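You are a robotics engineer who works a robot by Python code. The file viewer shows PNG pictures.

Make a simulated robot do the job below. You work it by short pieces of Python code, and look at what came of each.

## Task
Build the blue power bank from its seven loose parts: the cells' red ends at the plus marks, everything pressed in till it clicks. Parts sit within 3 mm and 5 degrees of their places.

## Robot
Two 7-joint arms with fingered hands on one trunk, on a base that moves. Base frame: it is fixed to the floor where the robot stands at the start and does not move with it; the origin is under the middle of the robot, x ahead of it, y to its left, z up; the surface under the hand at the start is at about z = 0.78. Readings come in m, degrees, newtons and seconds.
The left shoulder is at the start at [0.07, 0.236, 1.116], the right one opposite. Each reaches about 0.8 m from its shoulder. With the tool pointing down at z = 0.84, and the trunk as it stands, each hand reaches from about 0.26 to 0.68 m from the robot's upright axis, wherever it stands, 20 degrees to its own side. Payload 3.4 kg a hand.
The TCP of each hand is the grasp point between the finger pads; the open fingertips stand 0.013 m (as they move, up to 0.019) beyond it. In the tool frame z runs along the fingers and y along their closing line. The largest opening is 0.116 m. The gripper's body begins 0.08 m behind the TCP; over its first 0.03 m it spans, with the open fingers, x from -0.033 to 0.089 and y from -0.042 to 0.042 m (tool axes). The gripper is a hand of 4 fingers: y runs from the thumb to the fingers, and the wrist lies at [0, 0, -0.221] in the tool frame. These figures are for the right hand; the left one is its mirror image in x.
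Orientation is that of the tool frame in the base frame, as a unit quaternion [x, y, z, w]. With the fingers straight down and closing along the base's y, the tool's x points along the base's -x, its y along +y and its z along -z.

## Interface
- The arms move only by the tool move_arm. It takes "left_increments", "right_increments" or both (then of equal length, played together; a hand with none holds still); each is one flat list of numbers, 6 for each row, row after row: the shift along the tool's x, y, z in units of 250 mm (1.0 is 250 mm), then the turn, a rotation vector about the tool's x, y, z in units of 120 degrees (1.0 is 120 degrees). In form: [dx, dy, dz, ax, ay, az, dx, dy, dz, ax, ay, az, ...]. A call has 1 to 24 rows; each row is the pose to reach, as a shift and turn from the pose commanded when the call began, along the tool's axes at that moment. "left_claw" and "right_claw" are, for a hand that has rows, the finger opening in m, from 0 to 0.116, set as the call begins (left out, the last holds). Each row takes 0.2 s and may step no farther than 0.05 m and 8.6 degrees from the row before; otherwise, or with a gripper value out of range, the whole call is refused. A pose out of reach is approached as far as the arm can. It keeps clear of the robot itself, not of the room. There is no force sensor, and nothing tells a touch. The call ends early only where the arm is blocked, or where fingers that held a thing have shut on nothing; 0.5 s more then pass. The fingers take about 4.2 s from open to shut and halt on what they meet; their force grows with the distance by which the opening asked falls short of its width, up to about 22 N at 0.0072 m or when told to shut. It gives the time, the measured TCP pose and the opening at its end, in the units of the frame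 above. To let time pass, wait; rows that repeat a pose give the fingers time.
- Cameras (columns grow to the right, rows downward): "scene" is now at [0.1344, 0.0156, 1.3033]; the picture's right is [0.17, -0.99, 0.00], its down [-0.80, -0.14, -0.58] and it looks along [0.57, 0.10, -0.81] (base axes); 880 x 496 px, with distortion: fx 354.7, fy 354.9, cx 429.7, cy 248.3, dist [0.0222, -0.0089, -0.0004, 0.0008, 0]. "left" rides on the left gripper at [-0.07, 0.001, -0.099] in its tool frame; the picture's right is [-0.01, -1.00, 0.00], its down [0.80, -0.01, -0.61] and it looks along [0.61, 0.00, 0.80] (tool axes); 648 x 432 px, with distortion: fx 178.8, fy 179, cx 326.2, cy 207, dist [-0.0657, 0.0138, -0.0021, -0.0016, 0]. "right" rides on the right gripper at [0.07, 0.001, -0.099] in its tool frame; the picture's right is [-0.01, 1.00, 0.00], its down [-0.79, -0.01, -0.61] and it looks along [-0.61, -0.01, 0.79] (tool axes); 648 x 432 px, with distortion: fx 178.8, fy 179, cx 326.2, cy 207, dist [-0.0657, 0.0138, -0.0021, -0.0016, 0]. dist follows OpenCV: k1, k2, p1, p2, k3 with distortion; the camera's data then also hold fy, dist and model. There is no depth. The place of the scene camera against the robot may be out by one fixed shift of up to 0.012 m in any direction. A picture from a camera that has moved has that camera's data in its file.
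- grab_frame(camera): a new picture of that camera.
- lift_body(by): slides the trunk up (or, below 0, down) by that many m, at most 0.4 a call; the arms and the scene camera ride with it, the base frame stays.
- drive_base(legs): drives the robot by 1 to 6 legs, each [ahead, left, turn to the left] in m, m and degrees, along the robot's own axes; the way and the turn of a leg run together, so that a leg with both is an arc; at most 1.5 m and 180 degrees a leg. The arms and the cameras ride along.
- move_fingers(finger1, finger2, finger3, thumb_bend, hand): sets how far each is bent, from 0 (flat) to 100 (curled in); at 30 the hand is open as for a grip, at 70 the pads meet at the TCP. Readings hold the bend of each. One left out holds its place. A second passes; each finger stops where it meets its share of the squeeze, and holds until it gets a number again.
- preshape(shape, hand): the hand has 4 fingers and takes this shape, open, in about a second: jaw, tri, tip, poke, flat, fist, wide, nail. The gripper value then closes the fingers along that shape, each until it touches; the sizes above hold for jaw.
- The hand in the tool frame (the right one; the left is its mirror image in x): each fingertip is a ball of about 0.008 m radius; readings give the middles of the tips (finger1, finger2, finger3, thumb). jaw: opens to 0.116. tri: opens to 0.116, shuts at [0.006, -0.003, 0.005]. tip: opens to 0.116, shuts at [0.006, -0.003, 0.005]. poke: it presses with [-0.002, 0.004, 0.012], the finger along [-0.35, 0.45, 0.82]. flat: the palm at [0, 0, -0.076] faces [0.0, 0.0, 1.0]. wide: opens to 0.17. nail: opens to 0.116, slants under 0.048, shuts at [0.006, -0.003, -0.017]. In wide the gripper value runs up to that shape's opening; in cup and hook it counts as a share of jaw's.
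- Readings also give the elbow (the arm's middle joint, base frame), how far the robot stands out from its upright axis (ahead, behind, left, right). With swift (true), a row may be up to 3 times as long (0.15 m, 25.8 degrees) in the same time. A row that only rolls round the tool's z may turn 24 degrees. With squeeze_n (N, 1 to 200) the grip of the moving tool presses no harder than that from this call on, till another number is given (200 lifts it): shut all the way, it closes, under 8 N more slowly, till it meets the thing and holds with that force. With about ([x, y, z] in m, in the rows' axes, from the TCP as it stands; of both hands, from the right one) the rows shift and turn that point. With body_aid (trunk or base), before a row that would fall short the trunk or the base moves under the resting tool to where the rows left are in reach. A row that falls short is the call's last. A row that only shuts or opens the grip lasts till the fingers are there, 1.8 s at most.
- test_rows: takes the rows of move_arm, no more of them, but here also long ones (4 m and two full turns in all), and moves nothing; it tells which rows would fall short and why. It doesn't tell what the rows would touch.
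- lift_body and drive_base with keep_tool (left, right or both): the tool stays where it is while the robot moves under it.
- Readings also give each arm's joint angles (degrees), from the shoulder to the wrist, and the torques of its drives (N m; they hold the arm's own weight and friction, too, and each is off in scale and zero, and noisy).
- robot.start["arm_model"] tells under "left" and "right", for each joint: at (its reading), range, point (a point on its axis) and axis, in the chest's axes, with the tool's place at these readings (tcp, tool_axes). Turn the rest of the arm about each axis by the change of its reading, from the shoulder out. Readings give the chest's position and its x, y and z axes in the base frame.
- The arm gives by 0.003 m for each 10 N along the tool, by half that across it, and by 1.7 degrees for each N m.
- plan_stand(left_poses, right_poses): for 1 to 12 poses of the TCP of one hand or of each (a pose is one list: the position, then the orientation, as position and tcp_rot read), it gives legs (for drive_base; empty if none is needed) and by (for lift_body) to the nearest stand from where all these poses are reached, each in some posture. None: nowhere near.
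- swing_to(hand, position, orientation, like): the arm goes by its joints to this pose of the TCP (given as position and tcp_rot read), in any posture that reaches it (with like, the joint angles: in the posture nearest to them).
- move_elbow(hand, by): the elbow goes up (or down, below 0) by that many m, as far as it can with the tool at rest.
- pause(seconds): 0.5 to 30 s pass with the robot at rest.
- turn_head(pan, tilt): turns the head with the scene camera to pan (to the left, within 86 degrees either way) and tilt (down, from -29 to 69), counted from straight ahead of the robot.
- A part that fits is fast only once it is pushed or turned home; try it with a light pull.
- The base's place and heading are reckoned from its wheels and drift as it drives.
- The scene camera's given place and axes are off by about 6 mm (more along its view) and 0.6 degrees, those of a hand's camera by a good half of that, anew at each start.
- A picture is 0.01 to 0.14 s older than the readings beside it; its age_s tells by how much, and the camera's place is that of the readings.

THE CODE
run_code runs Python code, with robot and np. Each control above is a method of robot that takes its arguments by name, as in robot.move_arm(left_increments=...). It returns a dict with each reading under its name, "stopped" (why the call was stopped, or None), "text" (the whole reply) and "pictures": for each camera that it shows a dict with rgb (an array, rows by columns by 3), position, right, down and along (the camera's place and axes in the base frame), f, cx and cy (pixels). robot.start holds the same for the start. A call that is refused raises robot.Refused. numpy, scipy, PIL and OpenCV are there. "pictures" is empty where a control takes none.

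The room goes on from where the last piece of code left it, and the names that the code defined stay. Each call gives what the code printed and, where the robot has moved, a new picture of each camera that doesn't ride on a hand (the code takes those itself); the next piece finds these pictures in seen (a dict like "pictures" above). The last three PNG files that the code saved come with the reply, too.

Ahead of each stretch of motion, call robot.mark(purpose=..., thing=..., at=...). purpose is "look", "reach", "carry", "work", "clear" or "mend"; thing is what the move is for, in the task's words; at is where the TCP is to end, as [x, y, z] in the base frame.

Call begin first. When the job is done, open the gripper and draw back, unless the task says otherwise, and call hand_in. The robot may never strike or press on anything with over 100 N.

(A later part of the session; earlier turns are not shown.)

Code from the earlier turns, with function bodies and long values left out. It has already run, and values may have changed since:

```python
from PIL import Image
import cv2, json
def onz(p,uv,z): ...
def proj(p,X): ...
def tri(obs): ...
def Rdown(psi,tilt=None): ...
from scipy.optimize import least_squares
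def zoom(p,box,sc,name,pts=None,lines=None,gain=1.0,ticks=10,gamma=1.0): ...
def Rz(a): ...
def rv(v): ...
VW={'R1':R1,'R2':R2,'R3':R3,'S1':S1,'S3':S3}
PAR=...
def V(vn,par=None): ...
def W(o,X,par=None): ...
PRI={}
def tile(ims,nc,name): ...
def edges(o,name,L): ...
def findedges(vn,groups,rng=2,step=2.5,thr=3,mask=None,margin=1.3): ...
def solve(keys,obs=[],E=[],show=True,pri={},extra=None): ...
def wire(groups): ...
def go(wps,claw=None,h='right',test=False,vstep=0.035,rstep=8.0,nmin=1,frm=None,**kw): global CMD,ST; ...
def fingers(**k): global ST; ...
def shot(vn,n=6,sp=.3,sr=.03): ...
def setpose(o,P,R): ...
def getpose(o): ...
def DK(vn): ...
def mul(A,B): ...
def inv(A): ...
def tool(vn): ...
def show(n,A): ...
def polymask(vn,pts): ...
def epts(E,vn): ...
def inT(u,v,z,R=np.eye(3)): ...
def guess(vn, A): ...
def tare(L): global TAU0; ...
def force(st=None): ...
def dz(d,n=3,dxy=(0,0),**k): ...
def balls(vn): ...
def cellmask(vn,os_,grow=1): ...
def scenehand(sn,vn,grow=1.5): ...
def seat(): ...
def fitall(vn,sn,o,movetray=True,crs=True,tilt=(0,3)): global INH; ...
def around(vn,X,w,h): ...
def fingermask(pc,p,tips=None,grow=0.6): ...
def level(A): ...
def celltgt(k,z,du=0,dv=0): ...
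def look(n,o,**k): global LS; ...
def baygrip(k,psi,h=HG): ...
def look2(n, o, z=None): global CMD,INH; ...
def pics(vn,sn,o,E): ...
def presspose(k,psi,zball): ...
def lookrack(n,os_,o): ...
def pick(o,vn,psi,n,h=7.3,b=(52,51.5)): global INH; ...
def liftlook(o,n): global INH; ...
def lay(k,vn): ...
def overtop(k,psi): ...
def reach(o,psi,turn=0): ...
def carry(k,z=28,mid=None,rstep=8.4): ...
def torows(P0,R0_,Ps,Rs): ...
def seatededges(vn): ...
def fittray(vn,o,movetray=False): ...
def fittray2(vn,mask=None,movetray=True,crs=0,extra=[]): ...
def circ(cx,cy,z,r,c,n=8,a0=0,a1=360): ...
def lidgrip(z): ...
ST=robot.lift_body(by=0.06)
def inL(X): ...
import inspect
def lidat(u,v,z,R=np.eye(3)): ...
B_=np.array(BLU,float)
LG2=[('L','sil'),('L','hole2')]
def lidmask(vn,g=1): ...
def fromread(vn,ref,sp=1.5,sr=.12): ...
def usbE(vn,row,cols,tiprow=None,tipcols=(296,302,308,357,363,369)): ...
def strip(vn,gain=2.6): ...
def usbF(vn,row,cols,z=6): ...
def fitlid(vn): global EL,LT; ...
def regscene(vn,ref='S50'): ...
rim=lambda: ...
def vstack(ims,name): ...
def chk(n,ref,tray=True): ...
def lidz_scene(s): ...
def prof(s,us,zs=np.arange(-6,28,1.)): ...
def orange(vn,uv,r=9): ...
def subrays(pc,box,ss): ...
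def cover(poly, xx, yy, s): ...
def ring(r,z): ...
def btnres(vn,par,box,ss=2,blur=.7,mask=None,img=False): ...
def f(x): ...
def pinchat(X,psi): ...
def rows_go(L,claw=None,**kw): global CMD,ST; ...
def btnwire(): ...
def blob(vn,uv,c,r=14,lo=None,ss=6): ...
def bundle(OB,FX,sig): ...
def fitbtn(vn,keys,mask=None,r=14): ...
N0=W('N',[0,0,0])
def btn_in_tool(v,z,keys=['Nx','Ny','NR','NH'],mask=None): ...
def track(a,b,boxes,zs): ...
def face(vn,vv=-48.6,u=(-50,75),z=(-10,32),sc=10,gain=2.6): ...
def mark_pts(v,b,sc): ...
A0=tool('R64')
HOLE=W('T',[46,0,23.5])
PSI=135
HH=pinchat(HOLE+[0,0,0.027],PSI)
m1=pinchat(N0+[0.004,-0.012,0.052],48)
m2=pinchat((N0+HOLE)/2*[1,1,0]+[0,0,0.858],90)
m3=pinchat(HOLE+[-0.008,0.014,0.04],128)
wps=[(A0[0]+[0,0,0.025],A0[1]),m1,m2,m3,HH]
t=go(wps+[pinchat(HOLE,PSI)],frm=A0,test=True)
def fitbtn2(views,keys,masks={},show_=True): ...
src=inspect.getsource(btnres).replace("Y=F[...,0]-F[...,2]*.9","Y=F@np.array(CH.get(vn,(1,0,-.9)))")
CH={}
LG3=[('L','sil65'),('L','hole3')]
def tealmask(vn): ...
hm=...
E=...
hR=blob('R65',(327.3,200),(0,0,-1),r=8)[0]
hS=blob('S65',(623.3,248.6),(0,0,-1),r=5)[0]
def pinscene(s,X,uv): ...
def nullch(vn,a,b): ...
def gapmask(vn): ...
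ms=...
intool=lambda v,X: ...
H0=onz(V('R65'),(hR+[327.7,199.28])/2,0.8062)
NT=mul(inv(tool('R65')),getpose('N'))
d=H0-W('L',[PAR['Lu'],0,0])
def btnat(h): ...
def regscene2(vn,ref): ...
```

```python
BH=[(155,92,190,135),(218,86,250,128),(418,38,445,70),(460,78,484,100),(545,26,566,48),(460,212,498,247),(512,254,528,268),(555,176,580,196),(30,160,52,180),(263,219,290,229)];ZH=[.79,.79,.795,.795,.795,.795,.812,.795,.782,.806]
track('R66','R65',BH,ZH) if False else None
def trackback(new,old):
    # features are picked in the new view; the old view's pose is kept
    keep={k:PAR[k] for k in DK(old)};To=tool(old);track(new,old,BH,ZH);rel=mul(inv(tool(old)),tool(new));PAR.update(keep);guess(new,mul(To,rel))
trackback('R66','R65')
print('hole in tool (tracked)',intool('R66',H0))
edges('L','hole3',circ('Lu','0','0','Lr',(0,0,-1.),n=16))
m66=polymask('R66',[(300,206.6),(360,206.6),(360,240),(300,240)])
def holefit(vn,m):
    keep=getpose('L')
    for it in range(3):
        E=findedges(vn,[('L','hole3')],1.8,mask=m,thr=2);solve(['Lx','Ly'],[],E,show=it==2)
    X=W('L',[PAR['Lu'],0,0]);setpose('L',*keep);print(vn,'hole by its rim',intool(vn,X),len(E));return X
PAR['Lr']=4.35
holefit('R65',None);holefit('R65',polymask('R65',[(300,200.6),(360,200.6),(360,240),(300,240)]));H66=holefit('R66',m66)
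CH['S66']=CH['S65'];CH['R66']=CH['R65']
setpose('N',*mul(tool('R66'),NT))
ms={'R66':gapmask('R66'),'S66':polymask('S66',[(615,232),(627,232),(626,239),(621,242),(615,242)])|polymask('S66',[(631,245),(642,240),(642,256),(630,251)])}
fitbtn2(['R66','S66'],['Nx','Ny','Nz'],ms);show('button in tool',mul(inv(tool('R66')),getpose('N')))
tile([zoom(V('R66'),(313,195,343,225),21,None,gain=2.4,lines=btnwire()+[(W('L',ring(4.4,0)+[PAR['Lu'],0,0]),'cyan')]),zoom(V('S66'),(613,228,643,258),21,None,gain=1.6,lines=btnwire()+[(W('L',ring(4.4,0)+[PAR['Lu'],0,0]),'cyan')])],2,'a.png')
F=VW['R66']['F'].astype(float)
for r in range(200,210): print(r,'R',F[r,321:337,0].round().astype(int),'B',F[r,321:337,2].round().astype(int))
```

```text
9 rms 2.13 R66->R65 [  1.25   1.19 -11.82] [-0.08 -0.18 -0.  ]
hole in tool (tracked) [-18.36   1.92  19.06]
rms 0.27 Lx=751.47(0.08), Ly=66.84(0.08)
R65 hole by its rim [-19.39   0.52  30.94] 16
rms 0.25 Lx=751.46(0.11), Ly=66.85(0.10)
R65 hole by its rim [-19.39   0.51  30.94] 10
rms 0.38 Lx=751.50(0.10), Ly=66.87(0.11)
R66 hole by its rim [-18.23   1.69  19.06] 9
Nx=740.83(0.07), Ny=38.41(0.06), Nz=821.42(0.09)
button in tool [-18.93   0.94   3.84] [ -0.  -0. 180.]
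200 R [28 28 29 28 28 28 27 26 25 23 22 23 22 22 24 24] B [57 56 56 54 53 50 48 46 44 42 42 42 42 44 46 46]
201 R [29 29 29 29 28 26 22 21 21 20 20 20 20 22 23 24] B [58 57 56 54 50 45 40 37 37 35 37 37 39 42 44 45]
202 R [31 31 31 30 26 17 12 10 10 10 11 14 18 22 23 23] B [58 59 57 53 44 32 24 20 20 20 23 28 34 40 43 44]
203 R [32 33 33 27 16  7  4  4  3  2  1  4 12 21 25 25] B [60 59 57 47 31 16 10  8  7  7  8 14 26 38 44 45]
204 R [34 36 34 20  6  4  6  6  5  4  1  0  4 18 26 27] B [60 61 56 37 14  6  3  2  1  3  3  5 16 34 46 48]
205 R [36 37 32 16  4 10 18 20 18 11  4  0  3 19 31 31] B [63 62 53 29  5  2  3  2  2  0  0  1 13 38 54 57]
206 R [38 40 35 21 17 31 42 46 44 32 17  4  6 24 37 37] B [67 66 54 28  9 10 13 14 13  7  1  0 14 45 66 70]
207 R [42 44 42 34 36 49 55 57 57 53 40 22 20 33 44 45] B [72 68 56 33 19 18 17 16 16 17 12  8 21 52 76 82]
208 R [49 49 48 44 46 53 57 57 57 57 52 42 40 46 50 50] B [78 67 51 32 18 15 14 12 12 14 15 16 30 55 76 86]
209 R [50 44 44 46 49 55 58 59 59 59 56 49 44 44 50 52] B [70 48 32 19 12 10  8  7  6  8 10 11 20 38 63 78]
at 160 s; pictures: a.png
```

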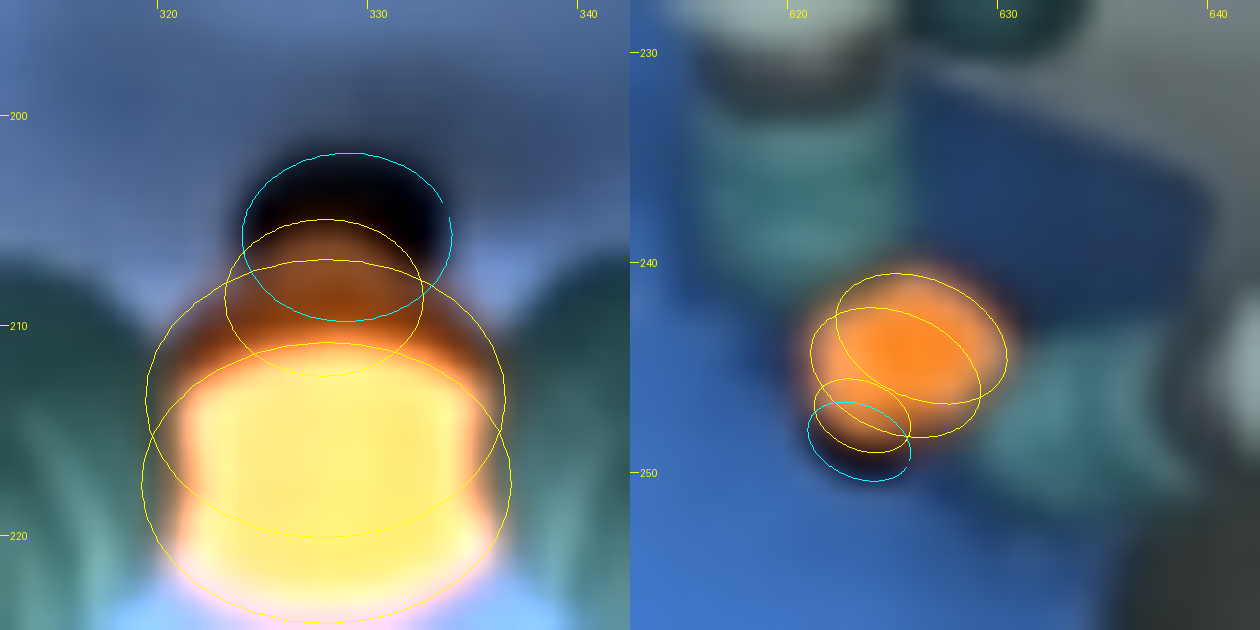

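```python
def tstep(x,y,z,n=2,**k): P,R=CMD;go([(P+R@np.array([x,y,z])/1000,R)],frm=CMD,nmin=n,**k)
def chkb(n,ref,fit=True):
    r,s='R%d'%n,'S%d'%n
    shot(r);shot(s);fromread(r,ref);track('R66',r,BH,ZH);regscene2(s,'S65');print('hole in tool (tracked)',intool(r,H66))
    CH[s]=CH['S65'];CH[r]=CH['R65']
    if fit:
        setpose('N',*mul(tool(r),NT));d=proj(V(s),W('N',[0,0,0]))[0]-U66
        ms={r:gapmask(r),s:polymask(s,np.array([(615,232),(627,232),(626,239),(621,242),(615,242)])+d)|polymask(s,np.array([(631,245),(642,240),(642,256),(630,251)])+d)}
        fitbtn2([r,s],['Nx','Ny','Nz'],ms);show('button in tool',mul(inv(tool(r)),getpose('N')))
    hw=[(H66+ring(4.4,0)/1000,'cyan')]
    tile([zoom(V(r),(308,195,348,235),15,None,gain=2.2),zoom(V(s),(610,232,640,262),20,None,gain=1.6),zoom(V(r),(308,195,348,235),15,None,gain=2.2,lines=btnwire()+hw),zoom(V(s),(610,232,640,262),20,None,gain=1.6,lines=btnwire()+hw)],2,'a.png')
U66=proj(V('S66'),W('N',[0,0,0]))[0];NT=mul(inv(tool('R66')),getpose('N'));tare(['R65','R66'])
tstep(0.6,0.65,2.4);force()
chkb(67,'R66')
```

```text
t 161.0 P [756.5  24.4 825.5] yaw 135.29 err mm [1.7 0.9 3. ] deg [ 0.09 -0.3  -0.29] w 0.0249 bend [62.0, 65.0, 67.0, 62.0] 
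  q [71.0, 31.6, -77.3, 47.7, -103.3, 81.0, -30.2] tau [14.24, 0.37, 4.74, 1.49, -0.04, -0.07, 0.18]
force on hand [-6.3 -0.1  4.2] fz only 0.0 dtau [ 0.01 -0.55  0.06 -0.26  0.07 -0.01 -0.05]
10 rms 1.05 R66->R67 [0.48 1.01 2.3 ] [ 0.01 -0.39  0.28]
scene shift [[-0.06, -0.01], [-0.06, -0.04], [-0.2, -0.09], [0.11, -0.07]]
hole in tool (tracked) [-18.6    0.77  16.87]
Nx=740.45(0.06), Ny=37.38(0.06), Nz=819.24(0.08)
button in tool [-18.93   0.94   3.84] [   0.    0. -180.]
at 161 s; pictures: scene, a.png
```

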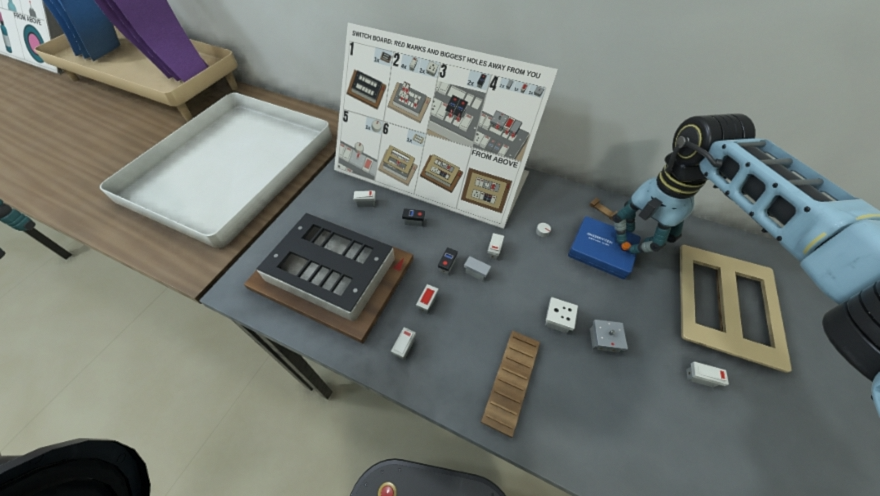

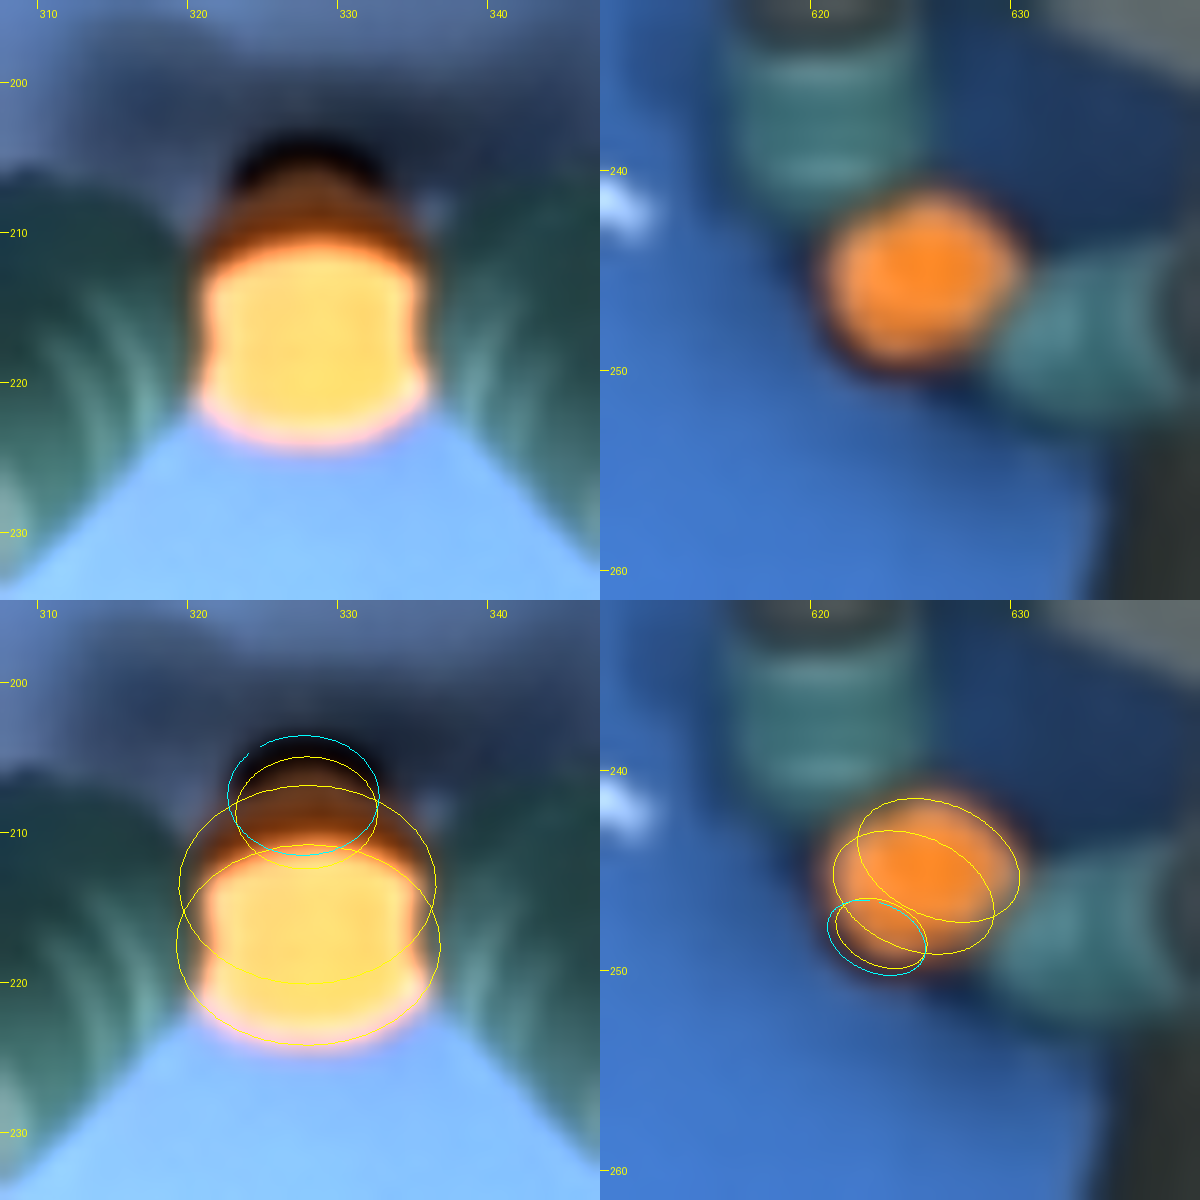

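```python
tstep(0.3,-0.1,4.3,3);force()
chkb(68,'R67');print(ST['right_fingertips'])
```

```text
t 161.9 P [756.6  25.2 821.7] yaw 135.22 err mm [1.4 1.8 3.5] deg [ 0.09 -0.28 -0.22] w 0.0249 bend [62.0, 65.0, 67.0, 62.0] 
  q [70.8, 31.0, -77.3, 46.5, -103.3, 80.6, -30.8] tau [13.87, -0.05, 4.24, 1.38, 0.04, -0.03, 0.17]
force on hand [-8.2 -0.2  6.8] fz only 1.3 dtau [-0.36 -0.97 -0.44 -0.37  0.16  0.03 -0.06]
9 rms 1.47 R66->R68 [1.  0.8 6. ] [-0.04 -0.37  0.27]
scene shift [[-0.08, -0.04], [0.08, -0.0], [-0.31, -0.1], [0.2, -0.04]]
hole in tool (tracked) [-19.14   0.95  13.18]
Nx=741.11(0.07), Ny=37.20(0.06), Nz=815.75(0.09)
button in tool [-18.87   0.79   3.63] [ -0.  -0. 180.]
[[0.019, 0.0205, 0.0051], [-0.019, 0.0134, 0.0062], [-0.0193, -0.0123, 0.0054], [0.0191, -0.0196, 0.0056]]
at 162 s; pictures: scene, a.png
```

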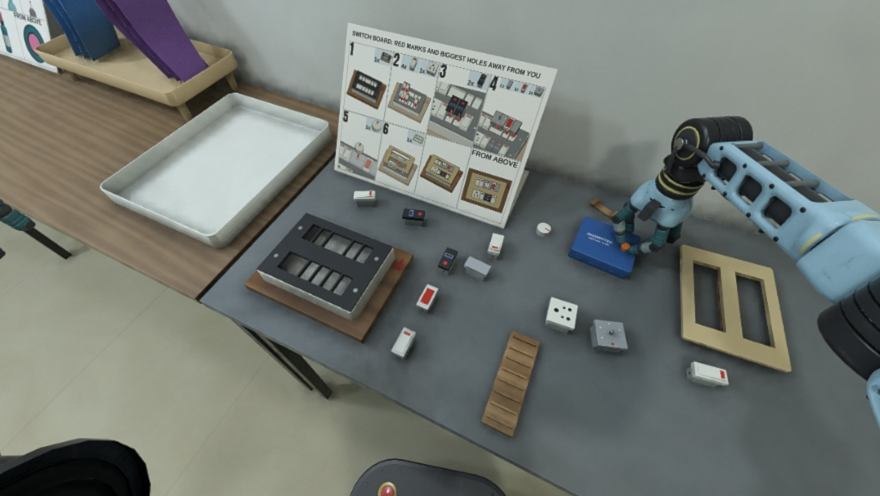

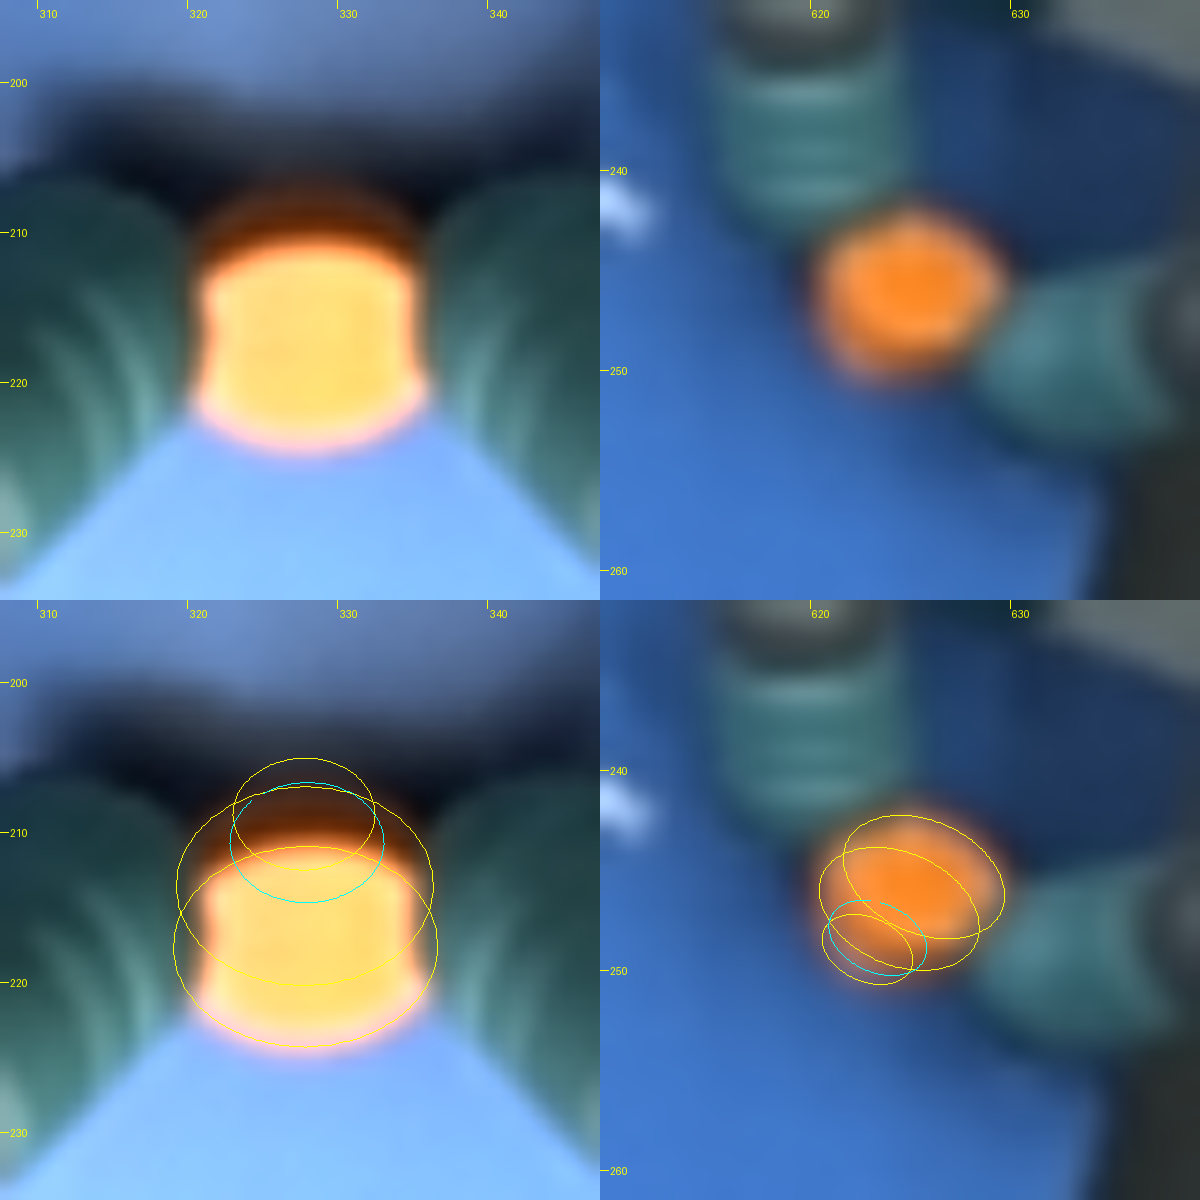

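```python
robot.mark(purpose='clear',thing='orange button of the power bank',at=CMD[0].tolist())
fingers(finger2=62,finger3=62);force()
chkb(69,'R68',fit=False)
def freefit(n,ms={},tilt=True):
    r,s='R%d'%n,'S%d'%n
    setpose('N',H66+[0,0,.007],np.eye(3));fitbtn2([r,s],['Nx','Ny','Nz'],ms);print('cap top from hole',((W('N',[0,0,0])-H66)*1000).round(2),'in tool',intool(r,W('N',[0,0,0])))
    keep=getpose('N')
    if tilt: fitbtn2([r,s],['Nx','Ny','Nz','Nr0','Nr1'],ms)
    setpose('N',*keep);hw=[(H66+ring(4.4,0)/1000,'cyan')]
    tile([zoom(V(r),(308,195,348,235),15,None,gain=2.2),zoom(V(s),(610,232,640,262),20,None,gain=1.6),zoom(V(r),(308,195,348,235),15,None,gain=2.2,lines=btnwire()[:2]+hw),zoom(V(s),(610,232,640,262),20,None,gain=1.6,lines=btnwire()[:2]+hw)],2,'a.png')
PAR['NL']=1.;freefit(69)
```

```text
t 163.0 None fingers 0.0249 [62.0, 63.0, 63.0, 62.0] [[0.019, 0.0205, 0.0051], [-0.019, 0.0184, 0.0061], [-0.0185, -0.0185, 0.0059], [0.0191, -0.0196, 0.0056]]
force on hand [-8.2  0.6  6.3] fz only 1.1 dtau [-0.05 -0.47 -0.49 -0.62 -0.02  0.16 -0.04]
9 rms 1.76 R66->R69 [0.92 0.48 6.28] [-0.01 -0.37  0.28]
scene shift [[-0.01, -0.01], [0.05, -0.02], [-0.24, -0.08], [-0.09, -0.01]]
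hole in tool (tracked) [-19.06   1.27  12.89]
Nx=740.63(0.05), Ny=37.34(0.05), Nz=812.76(0.07)
cap top from hole [-0.19 -0.01  6.56] in tool [-19.22   1.38   6.34]
Nx=740.63(0.05), Ny=37.33(0.05), Nz=812.75(0.07), Nr0=0.20(0.42), Nr1=0.13(0.38)
at 163 s; pictures: scene, a.png
```

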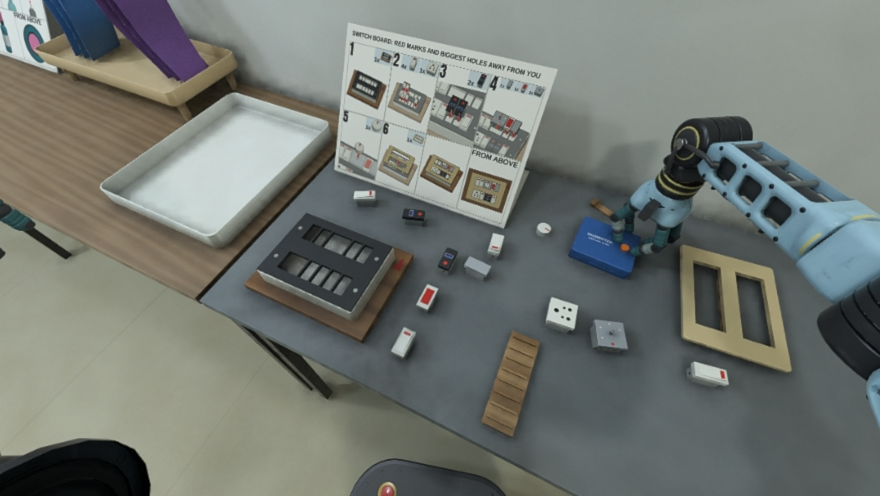

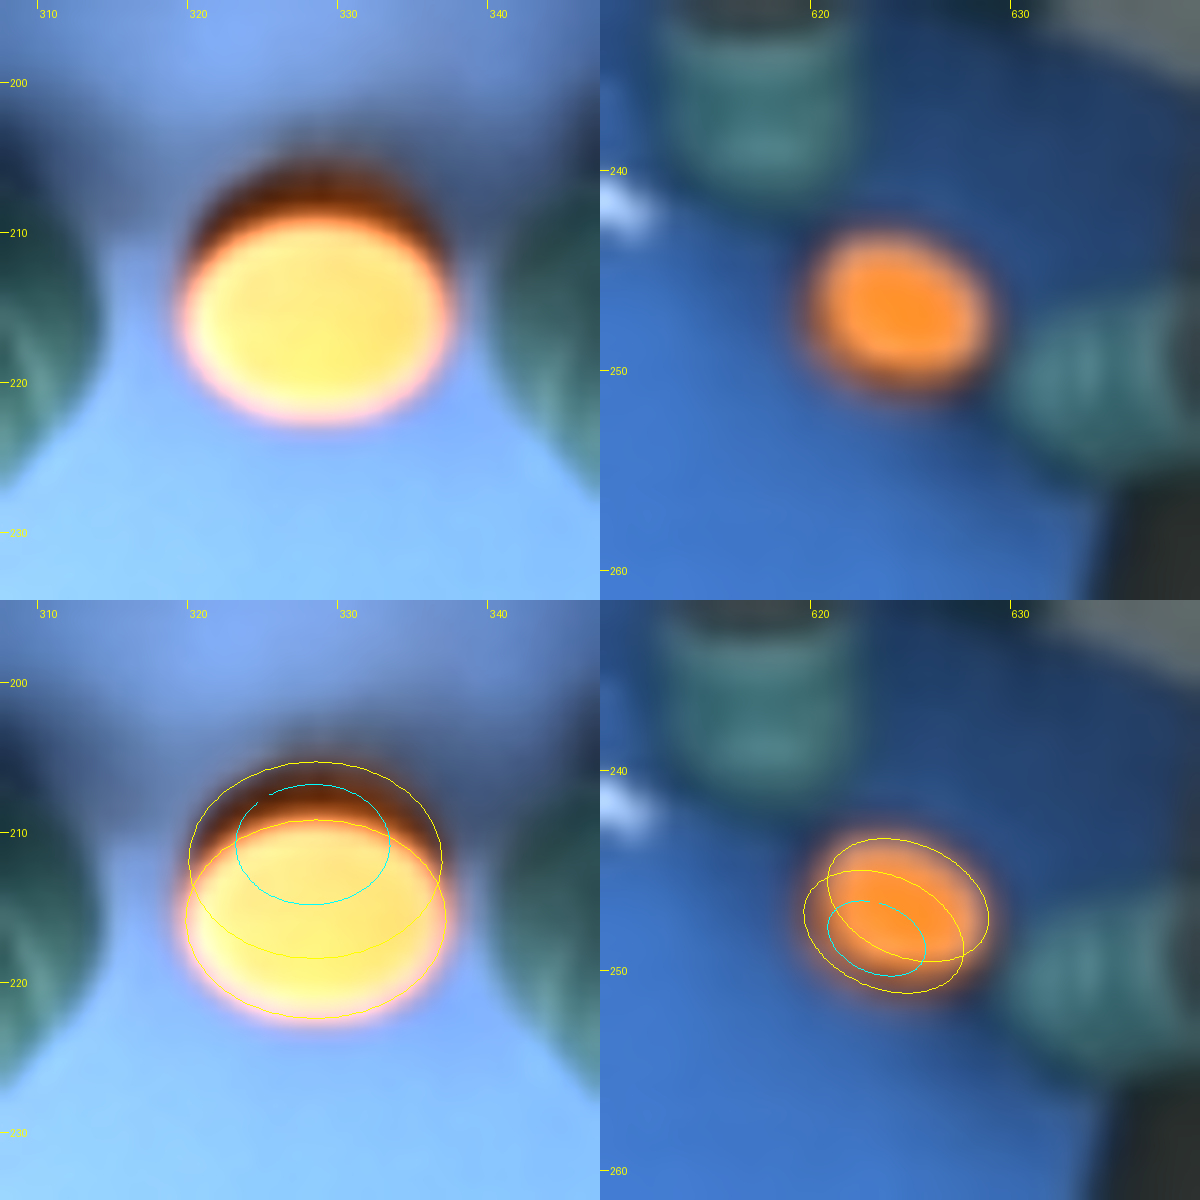

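```python
F3=np.array([-0.019,-0.0182,0.0055])
A0=tool('R69');Rp=Rdown(PSI)@rv([0,4,0]);print((Rp@np.array([.038,0,0]))[2])
def f3at(X,R): return np.array(X)-R@F3,R
b0=A0[0]+A0[1]@F3;Cp=W('N',[0,0,0])
Rm=Rdown(PSI)@rv([0,2,0])
w1=b0*.8+Cp*.2;w1[2]=Cp[2]+0.010
w2=b0*.15+Cp*.85;w2[2]=Cp[2]+0.0115
robot.mark(purpose='work',thing='orange button of the power bank',at=f3at(Cp+[0,0,0.0065],Rp)[0].tolist())
go([f3at(w1,Rm),f3at(w2,Rp),f3at(Cp+[0,0,0.009],Rp)],frm=A0,nmin=5);force()
def chkp(n,ref):
    r,s='R%d'%n,'S%d'%n
    shot(r);shot(s);fromread(r,ref);track('R66',r,BH,ZH);regscene2(s,'S65');CH[s]=CH['S65'];CH[r]=CH['R65']
    P,R=tool(r);print('hole in tool',intool(r,H66),'finger3 from hole',((P+R@np.array(VW[r]['st']['right_fingertips'][2])-H66)*1000).round(1))
    hw=[(H66+ring(4.4,0)/1000,'cyan')];b=around(r,W('N',[0,0,0]),20,20)
    tile([zoom(V(r),b,15,None,gain=2.2),zoom(V(s),(610,232,640,262),20,None,gain=1.6),zoom(V(r),b,15,None,gain=2.2,lines=btnwire()[:2]+hw+balls(r)),zoom(V(s),(610,232,640,262),20,None,gain=1.6,lines=btnwire()[:2]+hw)],2,'a.png')
chkp(70,'R69')
```

```text
0.0026507460022767615
t 164.4 P [742.6  10.3 831.4] yaw 134.97 err mm [ 1.7 -1.   2.8] deg [-0.35  0.2   0.01] w 0.0249 bend [62.0, 62.0, 62.0, 62.0] 
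  q [70.1, 39.4, -78.7, 61.5, -106.7, 79.9, -23.3] tau [13.5, 1.12, 5.62, 1.26, -0.06, -0.01, 0.17]
force on hand [-5.4  0.5  2.8] fz only -0.6 dtau [-0.73  0.2   0.94 -0.49  0.05  0.05 -0.06]
5 rms 3.58 R66->R70 [ 0.2  20.92 -3.36] [ 0.1   4.05 -0.29]
scene shift [[-0.08, -0.05], [-0.16, -0.12], [-0.32, -0.3], [0.05, -0.32]]
hole in tool [-20.   -19.3   20.96] finger3 from hole [ 0.3 -0.4 16.5]
at 164 s; pictures: scene, a.png
```

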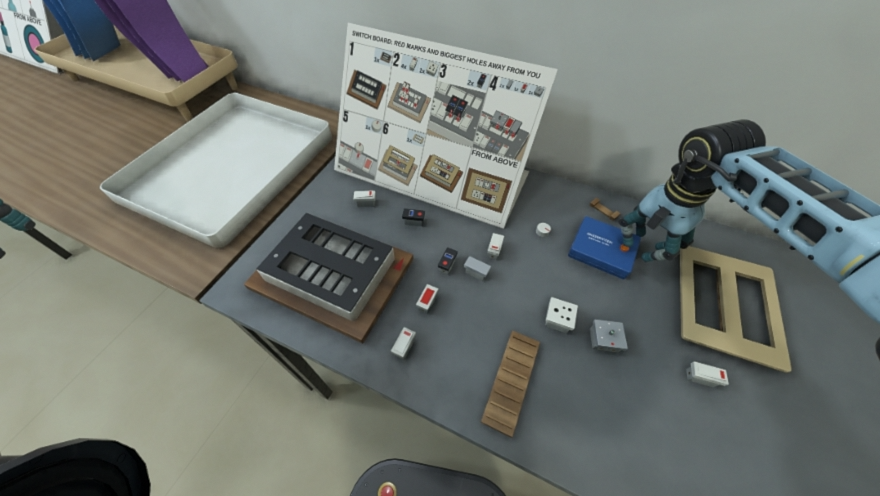

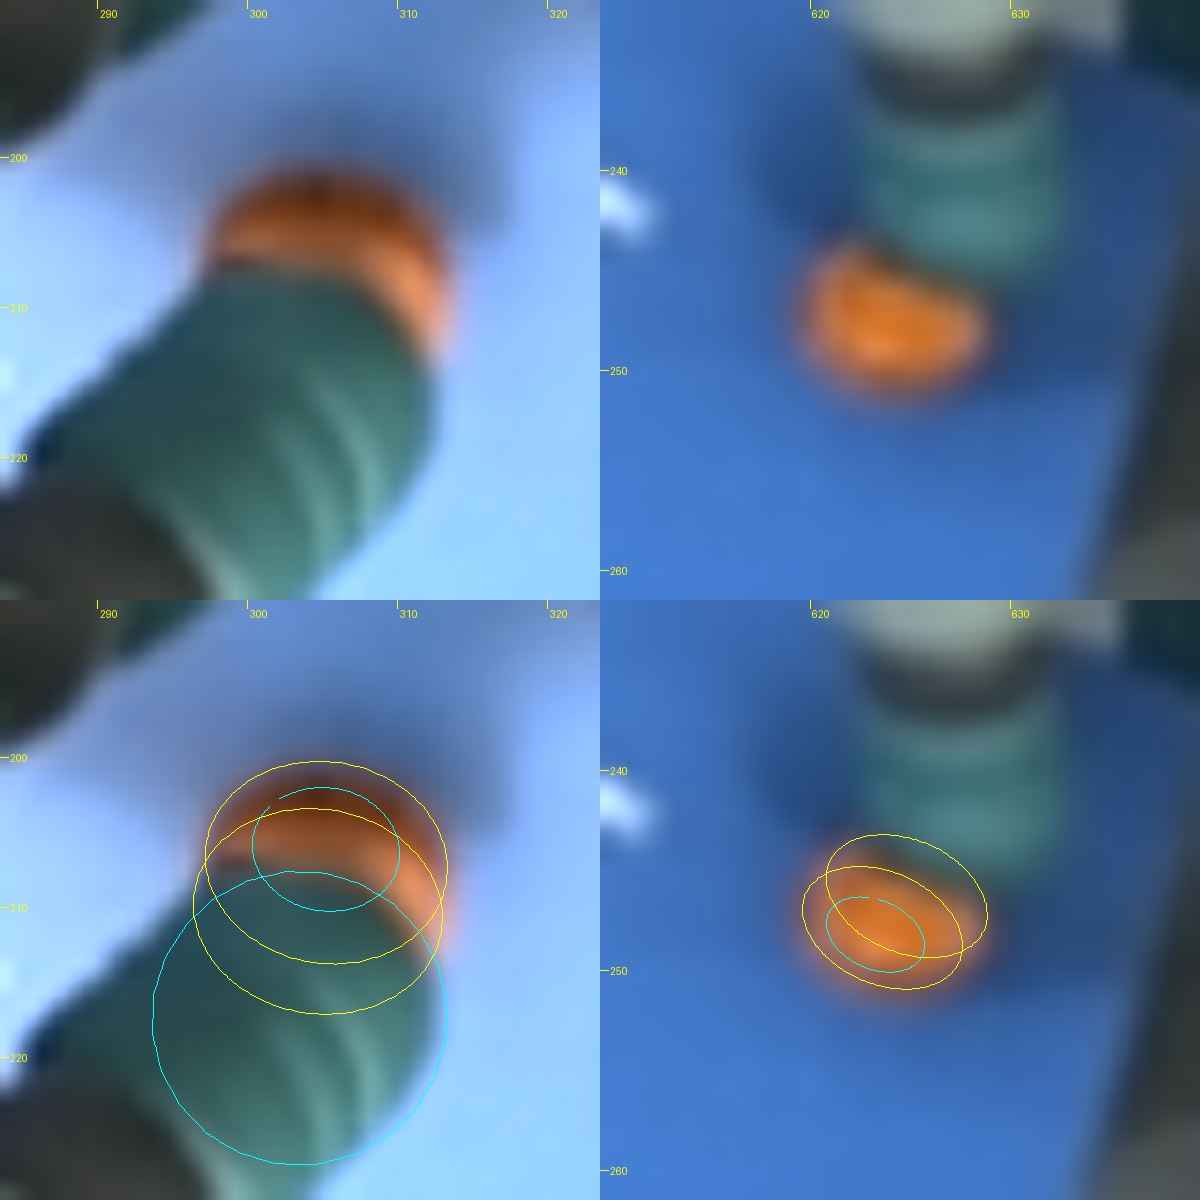

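```python
tare(['R70'])
dz(-12,5);force()
chkp(71,'R70');print(ST['right_fingertips'])
def capz(s,m):
    keep=getpose('N');fitbtn2([s],['Nz'],{s:m},False);z=PAR['Nz']-H66[2]*1000;setpose('N',*keep);return round(z,2)
def regscene3(vn,ref='S69'):
    g=lambda v:VW[v]['F'][...,0].astype(np.float32);x0,y0,x1,y1=(582,227,606,247)
    M=np.float32([[1,0,x0],[0,1,y0]]);cc,M=cv2.findTransformECC(g(ref)[y0:y1,x0:x1],g(vn),M,cv2.MOTION_TRANSLATION,(3,50,1e-5),None,3)
    PAR.update({a:PAR[b] for a,b in zip(DK(vn),DK(ref))});pinscene(vn,H0,proj(V(ref),H0)[0]+M[:,2]-[x0,y0]);return (M[:,2]-[x0,y0]).round(2)
mm=polymask('S71',[(618,232),(640,232),(640,251),(629,249.5),(622,247),(618,243)])
for s in['S69','S70','S71']: print(s,regscene3(s),capz(s,mm))
```

```text
t 165.9 P [742.7  12.2 824.4] yaw 135.04 err mm [1.8 0.8 7.9] deg [ 0.51 -0.25 -0.  ] w 0.0249 bend [62.0, 62.0, 64.0, 62.0] 
  q [69.5, 38.6, -78.4, 59.6, -106.3, 78.7, -24.4] tau [6.08, 1.16, 1.2, 0.34, -0.39, 0.69, 0.12]
force on hand [ 3.2  0.5 12.9] fz only 15.2 dtau [-7.42  0.04 -4.42 -0.92 -0.33  0.7  -0.05]
6 rms 3.66 R66->R71 [-0.07 18.57  2.42] [0.16 3.51 0.51]
scene shift [[0.1, 0.02], [0.23, -0.04], [-0.15, -0.34], [0.4, -0.17]]
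hole in tool [-19.19 -16.68  15.64] finger3 from hole [ 0.1  1.4 12.8]
[[0.019, 0.0205, 0.0051], [-0.0191, 0.0206, 0.0052], [-0.0193, -0.0178, 0.0028], [0.0191, -0.0196, 0.0056]]
S69 [-0.01  0.  ] 4.02
S70 [-0.12 -0.04] 3.8
S71 [0.1 0. ] 2.91
at 166 s; pictures: scene, a.png
```

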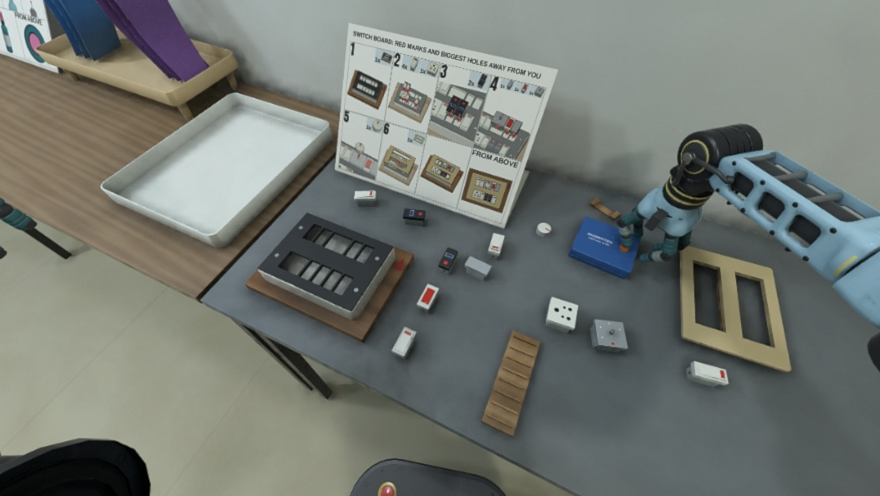

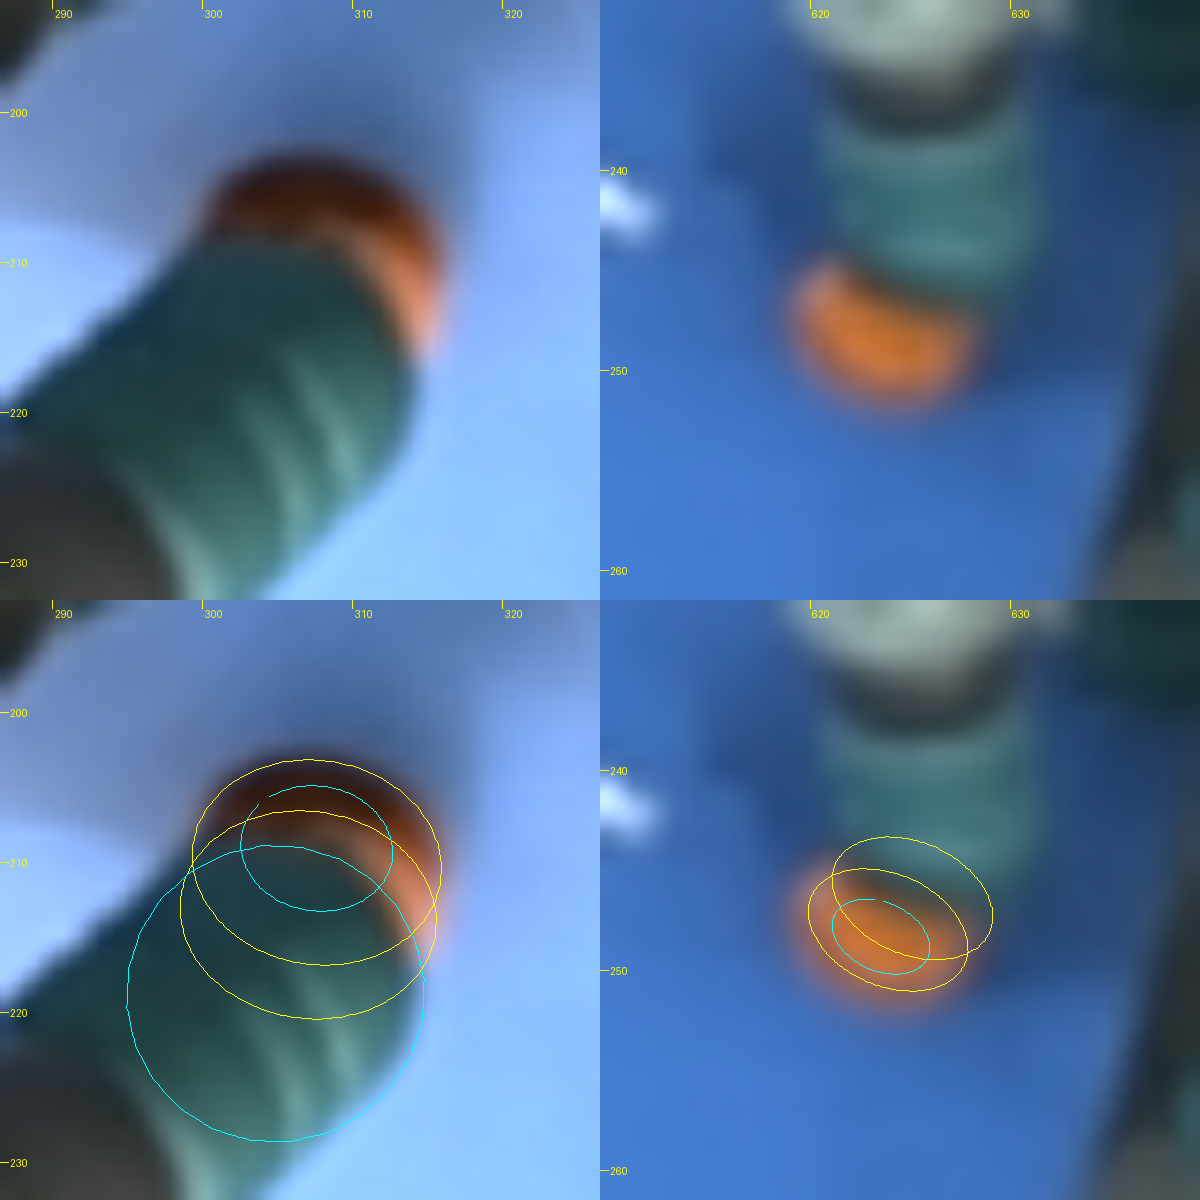

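```python
Rq=Rdown(PSI);Q=(H66-Rq@np.array([-.019,.0005,.0156]),Rq)
bq=Q[0]+Rq@F3
w1=Cp*.9+bq*.1;w1[2]=Cp[2]+0.0105
w2=Cp*.2+bq*.8;w2[2]=Cp[2]+0.009
robot.mark(purpose='work',thing='orange button of the power bank (light pull)',at=Q[0].tolist())
go([f3at(Cp+[0,0,0.007],Rp),f3at(w1,Rp),f3at(w2,Rdown(PSI)@rv([0,1,0])),Q],frm=CMD,nmin=7);force()
def chkq(n,ref):
    r,s='R%d'%n,'S%d'%n
    shot(r);shot(s);fromread(r,ref);track('R69',r,BH,ZH);print(regscene3(s));CH[s]=CH['S65'];CH[r]=CH['R65'];print('hole in tool',intool(r,H66))
chkq(72,'R69');freefit(72)
```

```text
t 167.7 P [755.6  22.4 822.9] yaw 135.09 err mm [ 1.  -1.8  1.1] deg [-0.45  0.03 -0.09] w 0.0249 bend [62.0, 62.0, 62.0, 62.0] 
  q [71.0, 31.2, -77.7, 47.2, -103.7, 81.0, -30.1] tau [15.16, 0.56, 4.53, 1.77, -0.16, -0.01, 0.23]
force on hand [ 7.  -0.6 -5. ] fz only -0.5 dtau [ 1.66 -0.56 -1.09  0.51 -0.1   0.    0.06]
10 rms 3.5 R69->R72 [ 0.05  1.5  -1.15] [ 0.12  0.29 -0.61]
[0.94 0.79]
hole in tool [-19.19  -0.34  13.95]
Nx=738.97(0.09), Ny=35.55(0.08), Nz=811.54(0.14)
cap top from hole [-1.85 -1.8   5.34] in tool [-19.2    2.27   8.62]
Nx=738.96(0.08), Ny=35.54(0.08), Nz=811.51(0.12), Nr0=2.02(0.72), Nr1=-0.27(0.71)
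at 168 s; pictures: scene, a.png
```

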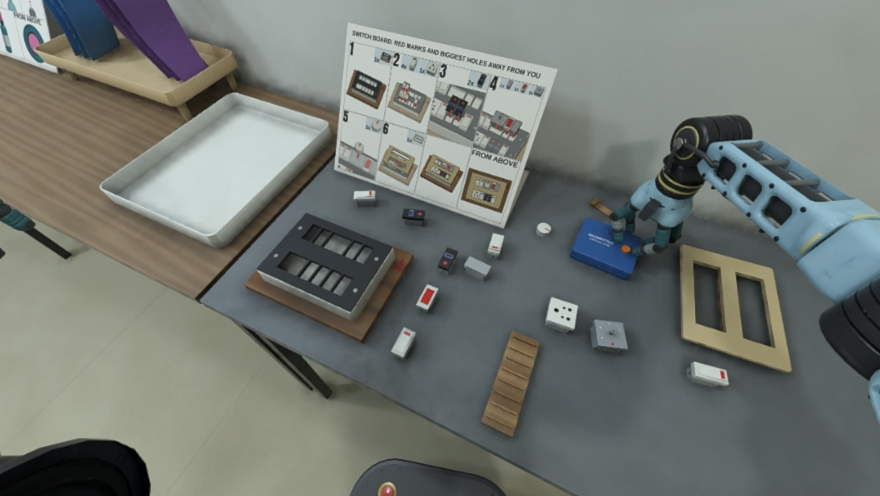

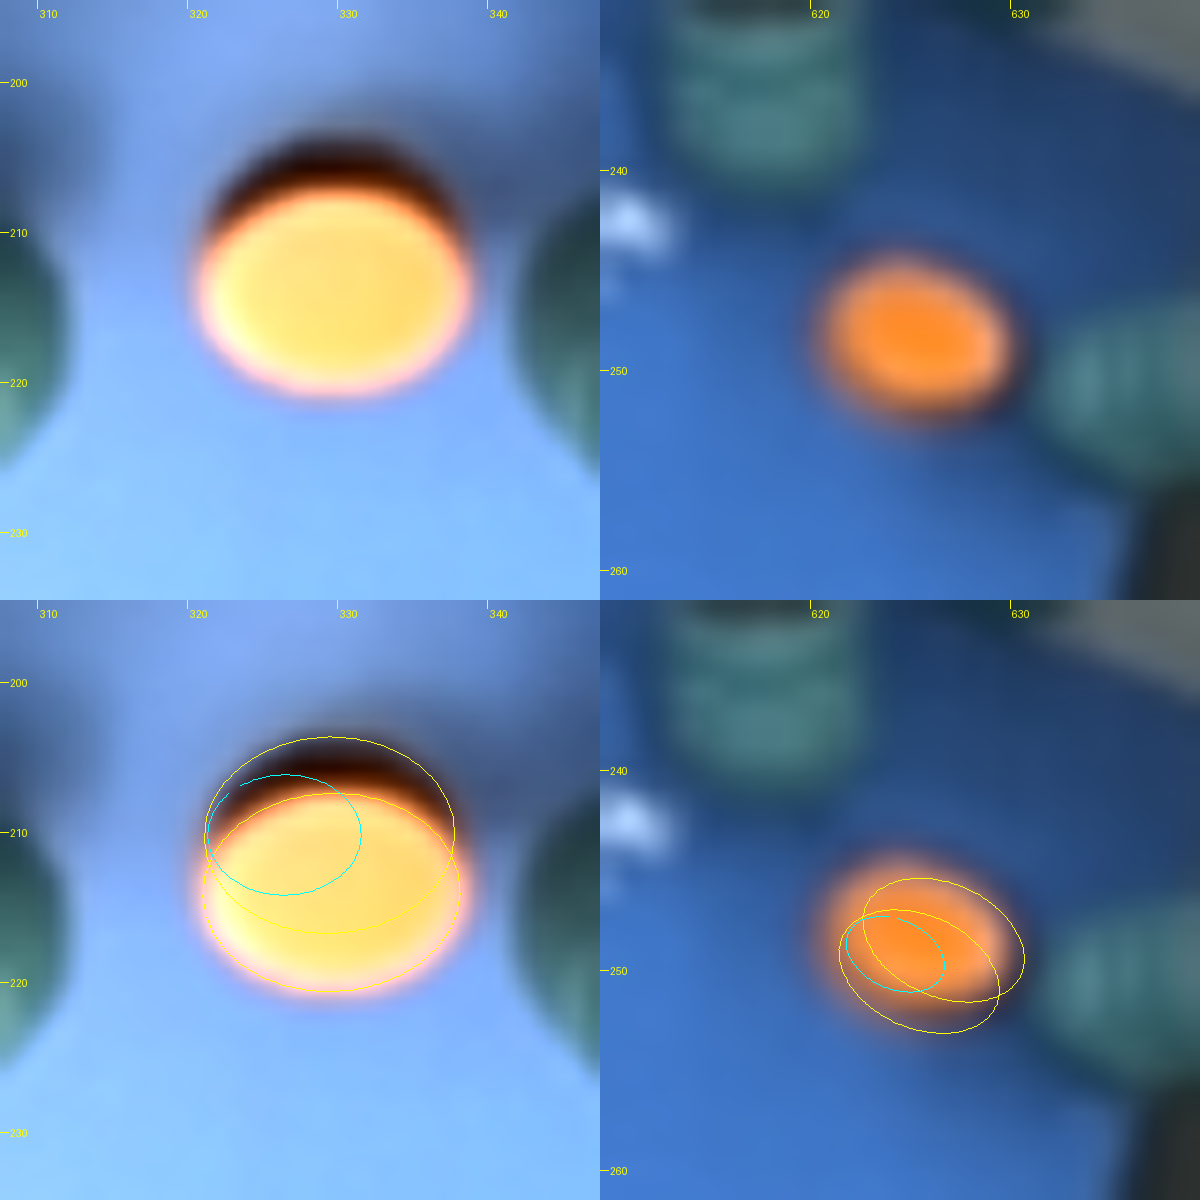

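```python
BH2=BH[:-1];ZH2=ZH[:-1]
fromread('R72','R69');track('R69','R72',BH2,ZH2)
regscene('S72','S69')
setpose('N',H66+[-.0018,-.0018,.0055],np.eye(3));fitbtn2(['R72','S72'],['Nx','Ny','Nz']);print('cap top from old hole',((W('N',[0,0,0])-H66)*1000).round(2),'in tool',intool('R72',W('N',[0,0,0])))
N72=getpose('N')
fitbtn2(['R72','S72'],['Nx','Ny','Nz','Nr0','Nr1']);setpose('N',*N72)
def sshift(a,b,box,ch=0):
    x0,y0,x1,y1=box;g=lambda v:(VW[v]['F'].astype(np.float32)@np.float32(ch)) if not np.isscalar(ch) else VW[v]['F'][...,ch].astype(np.float32)
    M=np.float32([[1,0,x0],[0,1,y0]]);cc,M=cv2.findTransformECC(g(a)[y0:y1,x0:x1],g(b),M,cv2.MOTION_TRANSLATION,(3,50,1e-5),None,3)
    c=np.array([(x0+x1-1)/2,(y0+y1-1)/2]);return ((onz(V(b),c+M[:,2]-[x0,y0],.8)-onz(V(a),c,.8))*1000).round(2)[:2]
for nm,box,ch in[('text',(582,227,606,247),0),('near port corner',(616,266,636,283),(-1,0,1)),('near left corner',(562,246,578,262),(-1,0,1)),('far left',(578,210,596,226),(-1,0,1))]: print(nm,sshift('S69','S72',box,ch))
tile([zoom(V(s),(555,200,655,290),7,None,gain=1.6) for s in['S69','S72']],2,'a.png')
```

```text
9 rms 1.3 R69->R72 [ 0.02  1.31 -1.35] [ 0.11  0.24 -0.64]
S72 4 [array([-0.02,  0.  ]), array([-0.07,  0.03]), array([-0.03,  0.04]), array([ 0.02, -0.03])]
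Nx=738.96(0.06), Ny=35.61(0.05), Nz=811.71(0.08)
cap top from old hole [-1.87 -1.73  5.51] in tool [-19.23   2.42   8.67]
Nx=738.99(0.05), Ny=35.59(0.05), Nz=811.71(0.08), Nr0=0.67(0.47), Nr1=1.16(0.44)
text [-1.74 -1.65]
near port corner [-1.66 -1.65]
near left corner [-1.61 -1.48]
far left [-1.68 -1.74]
at 168 s; pictures: a.png
```

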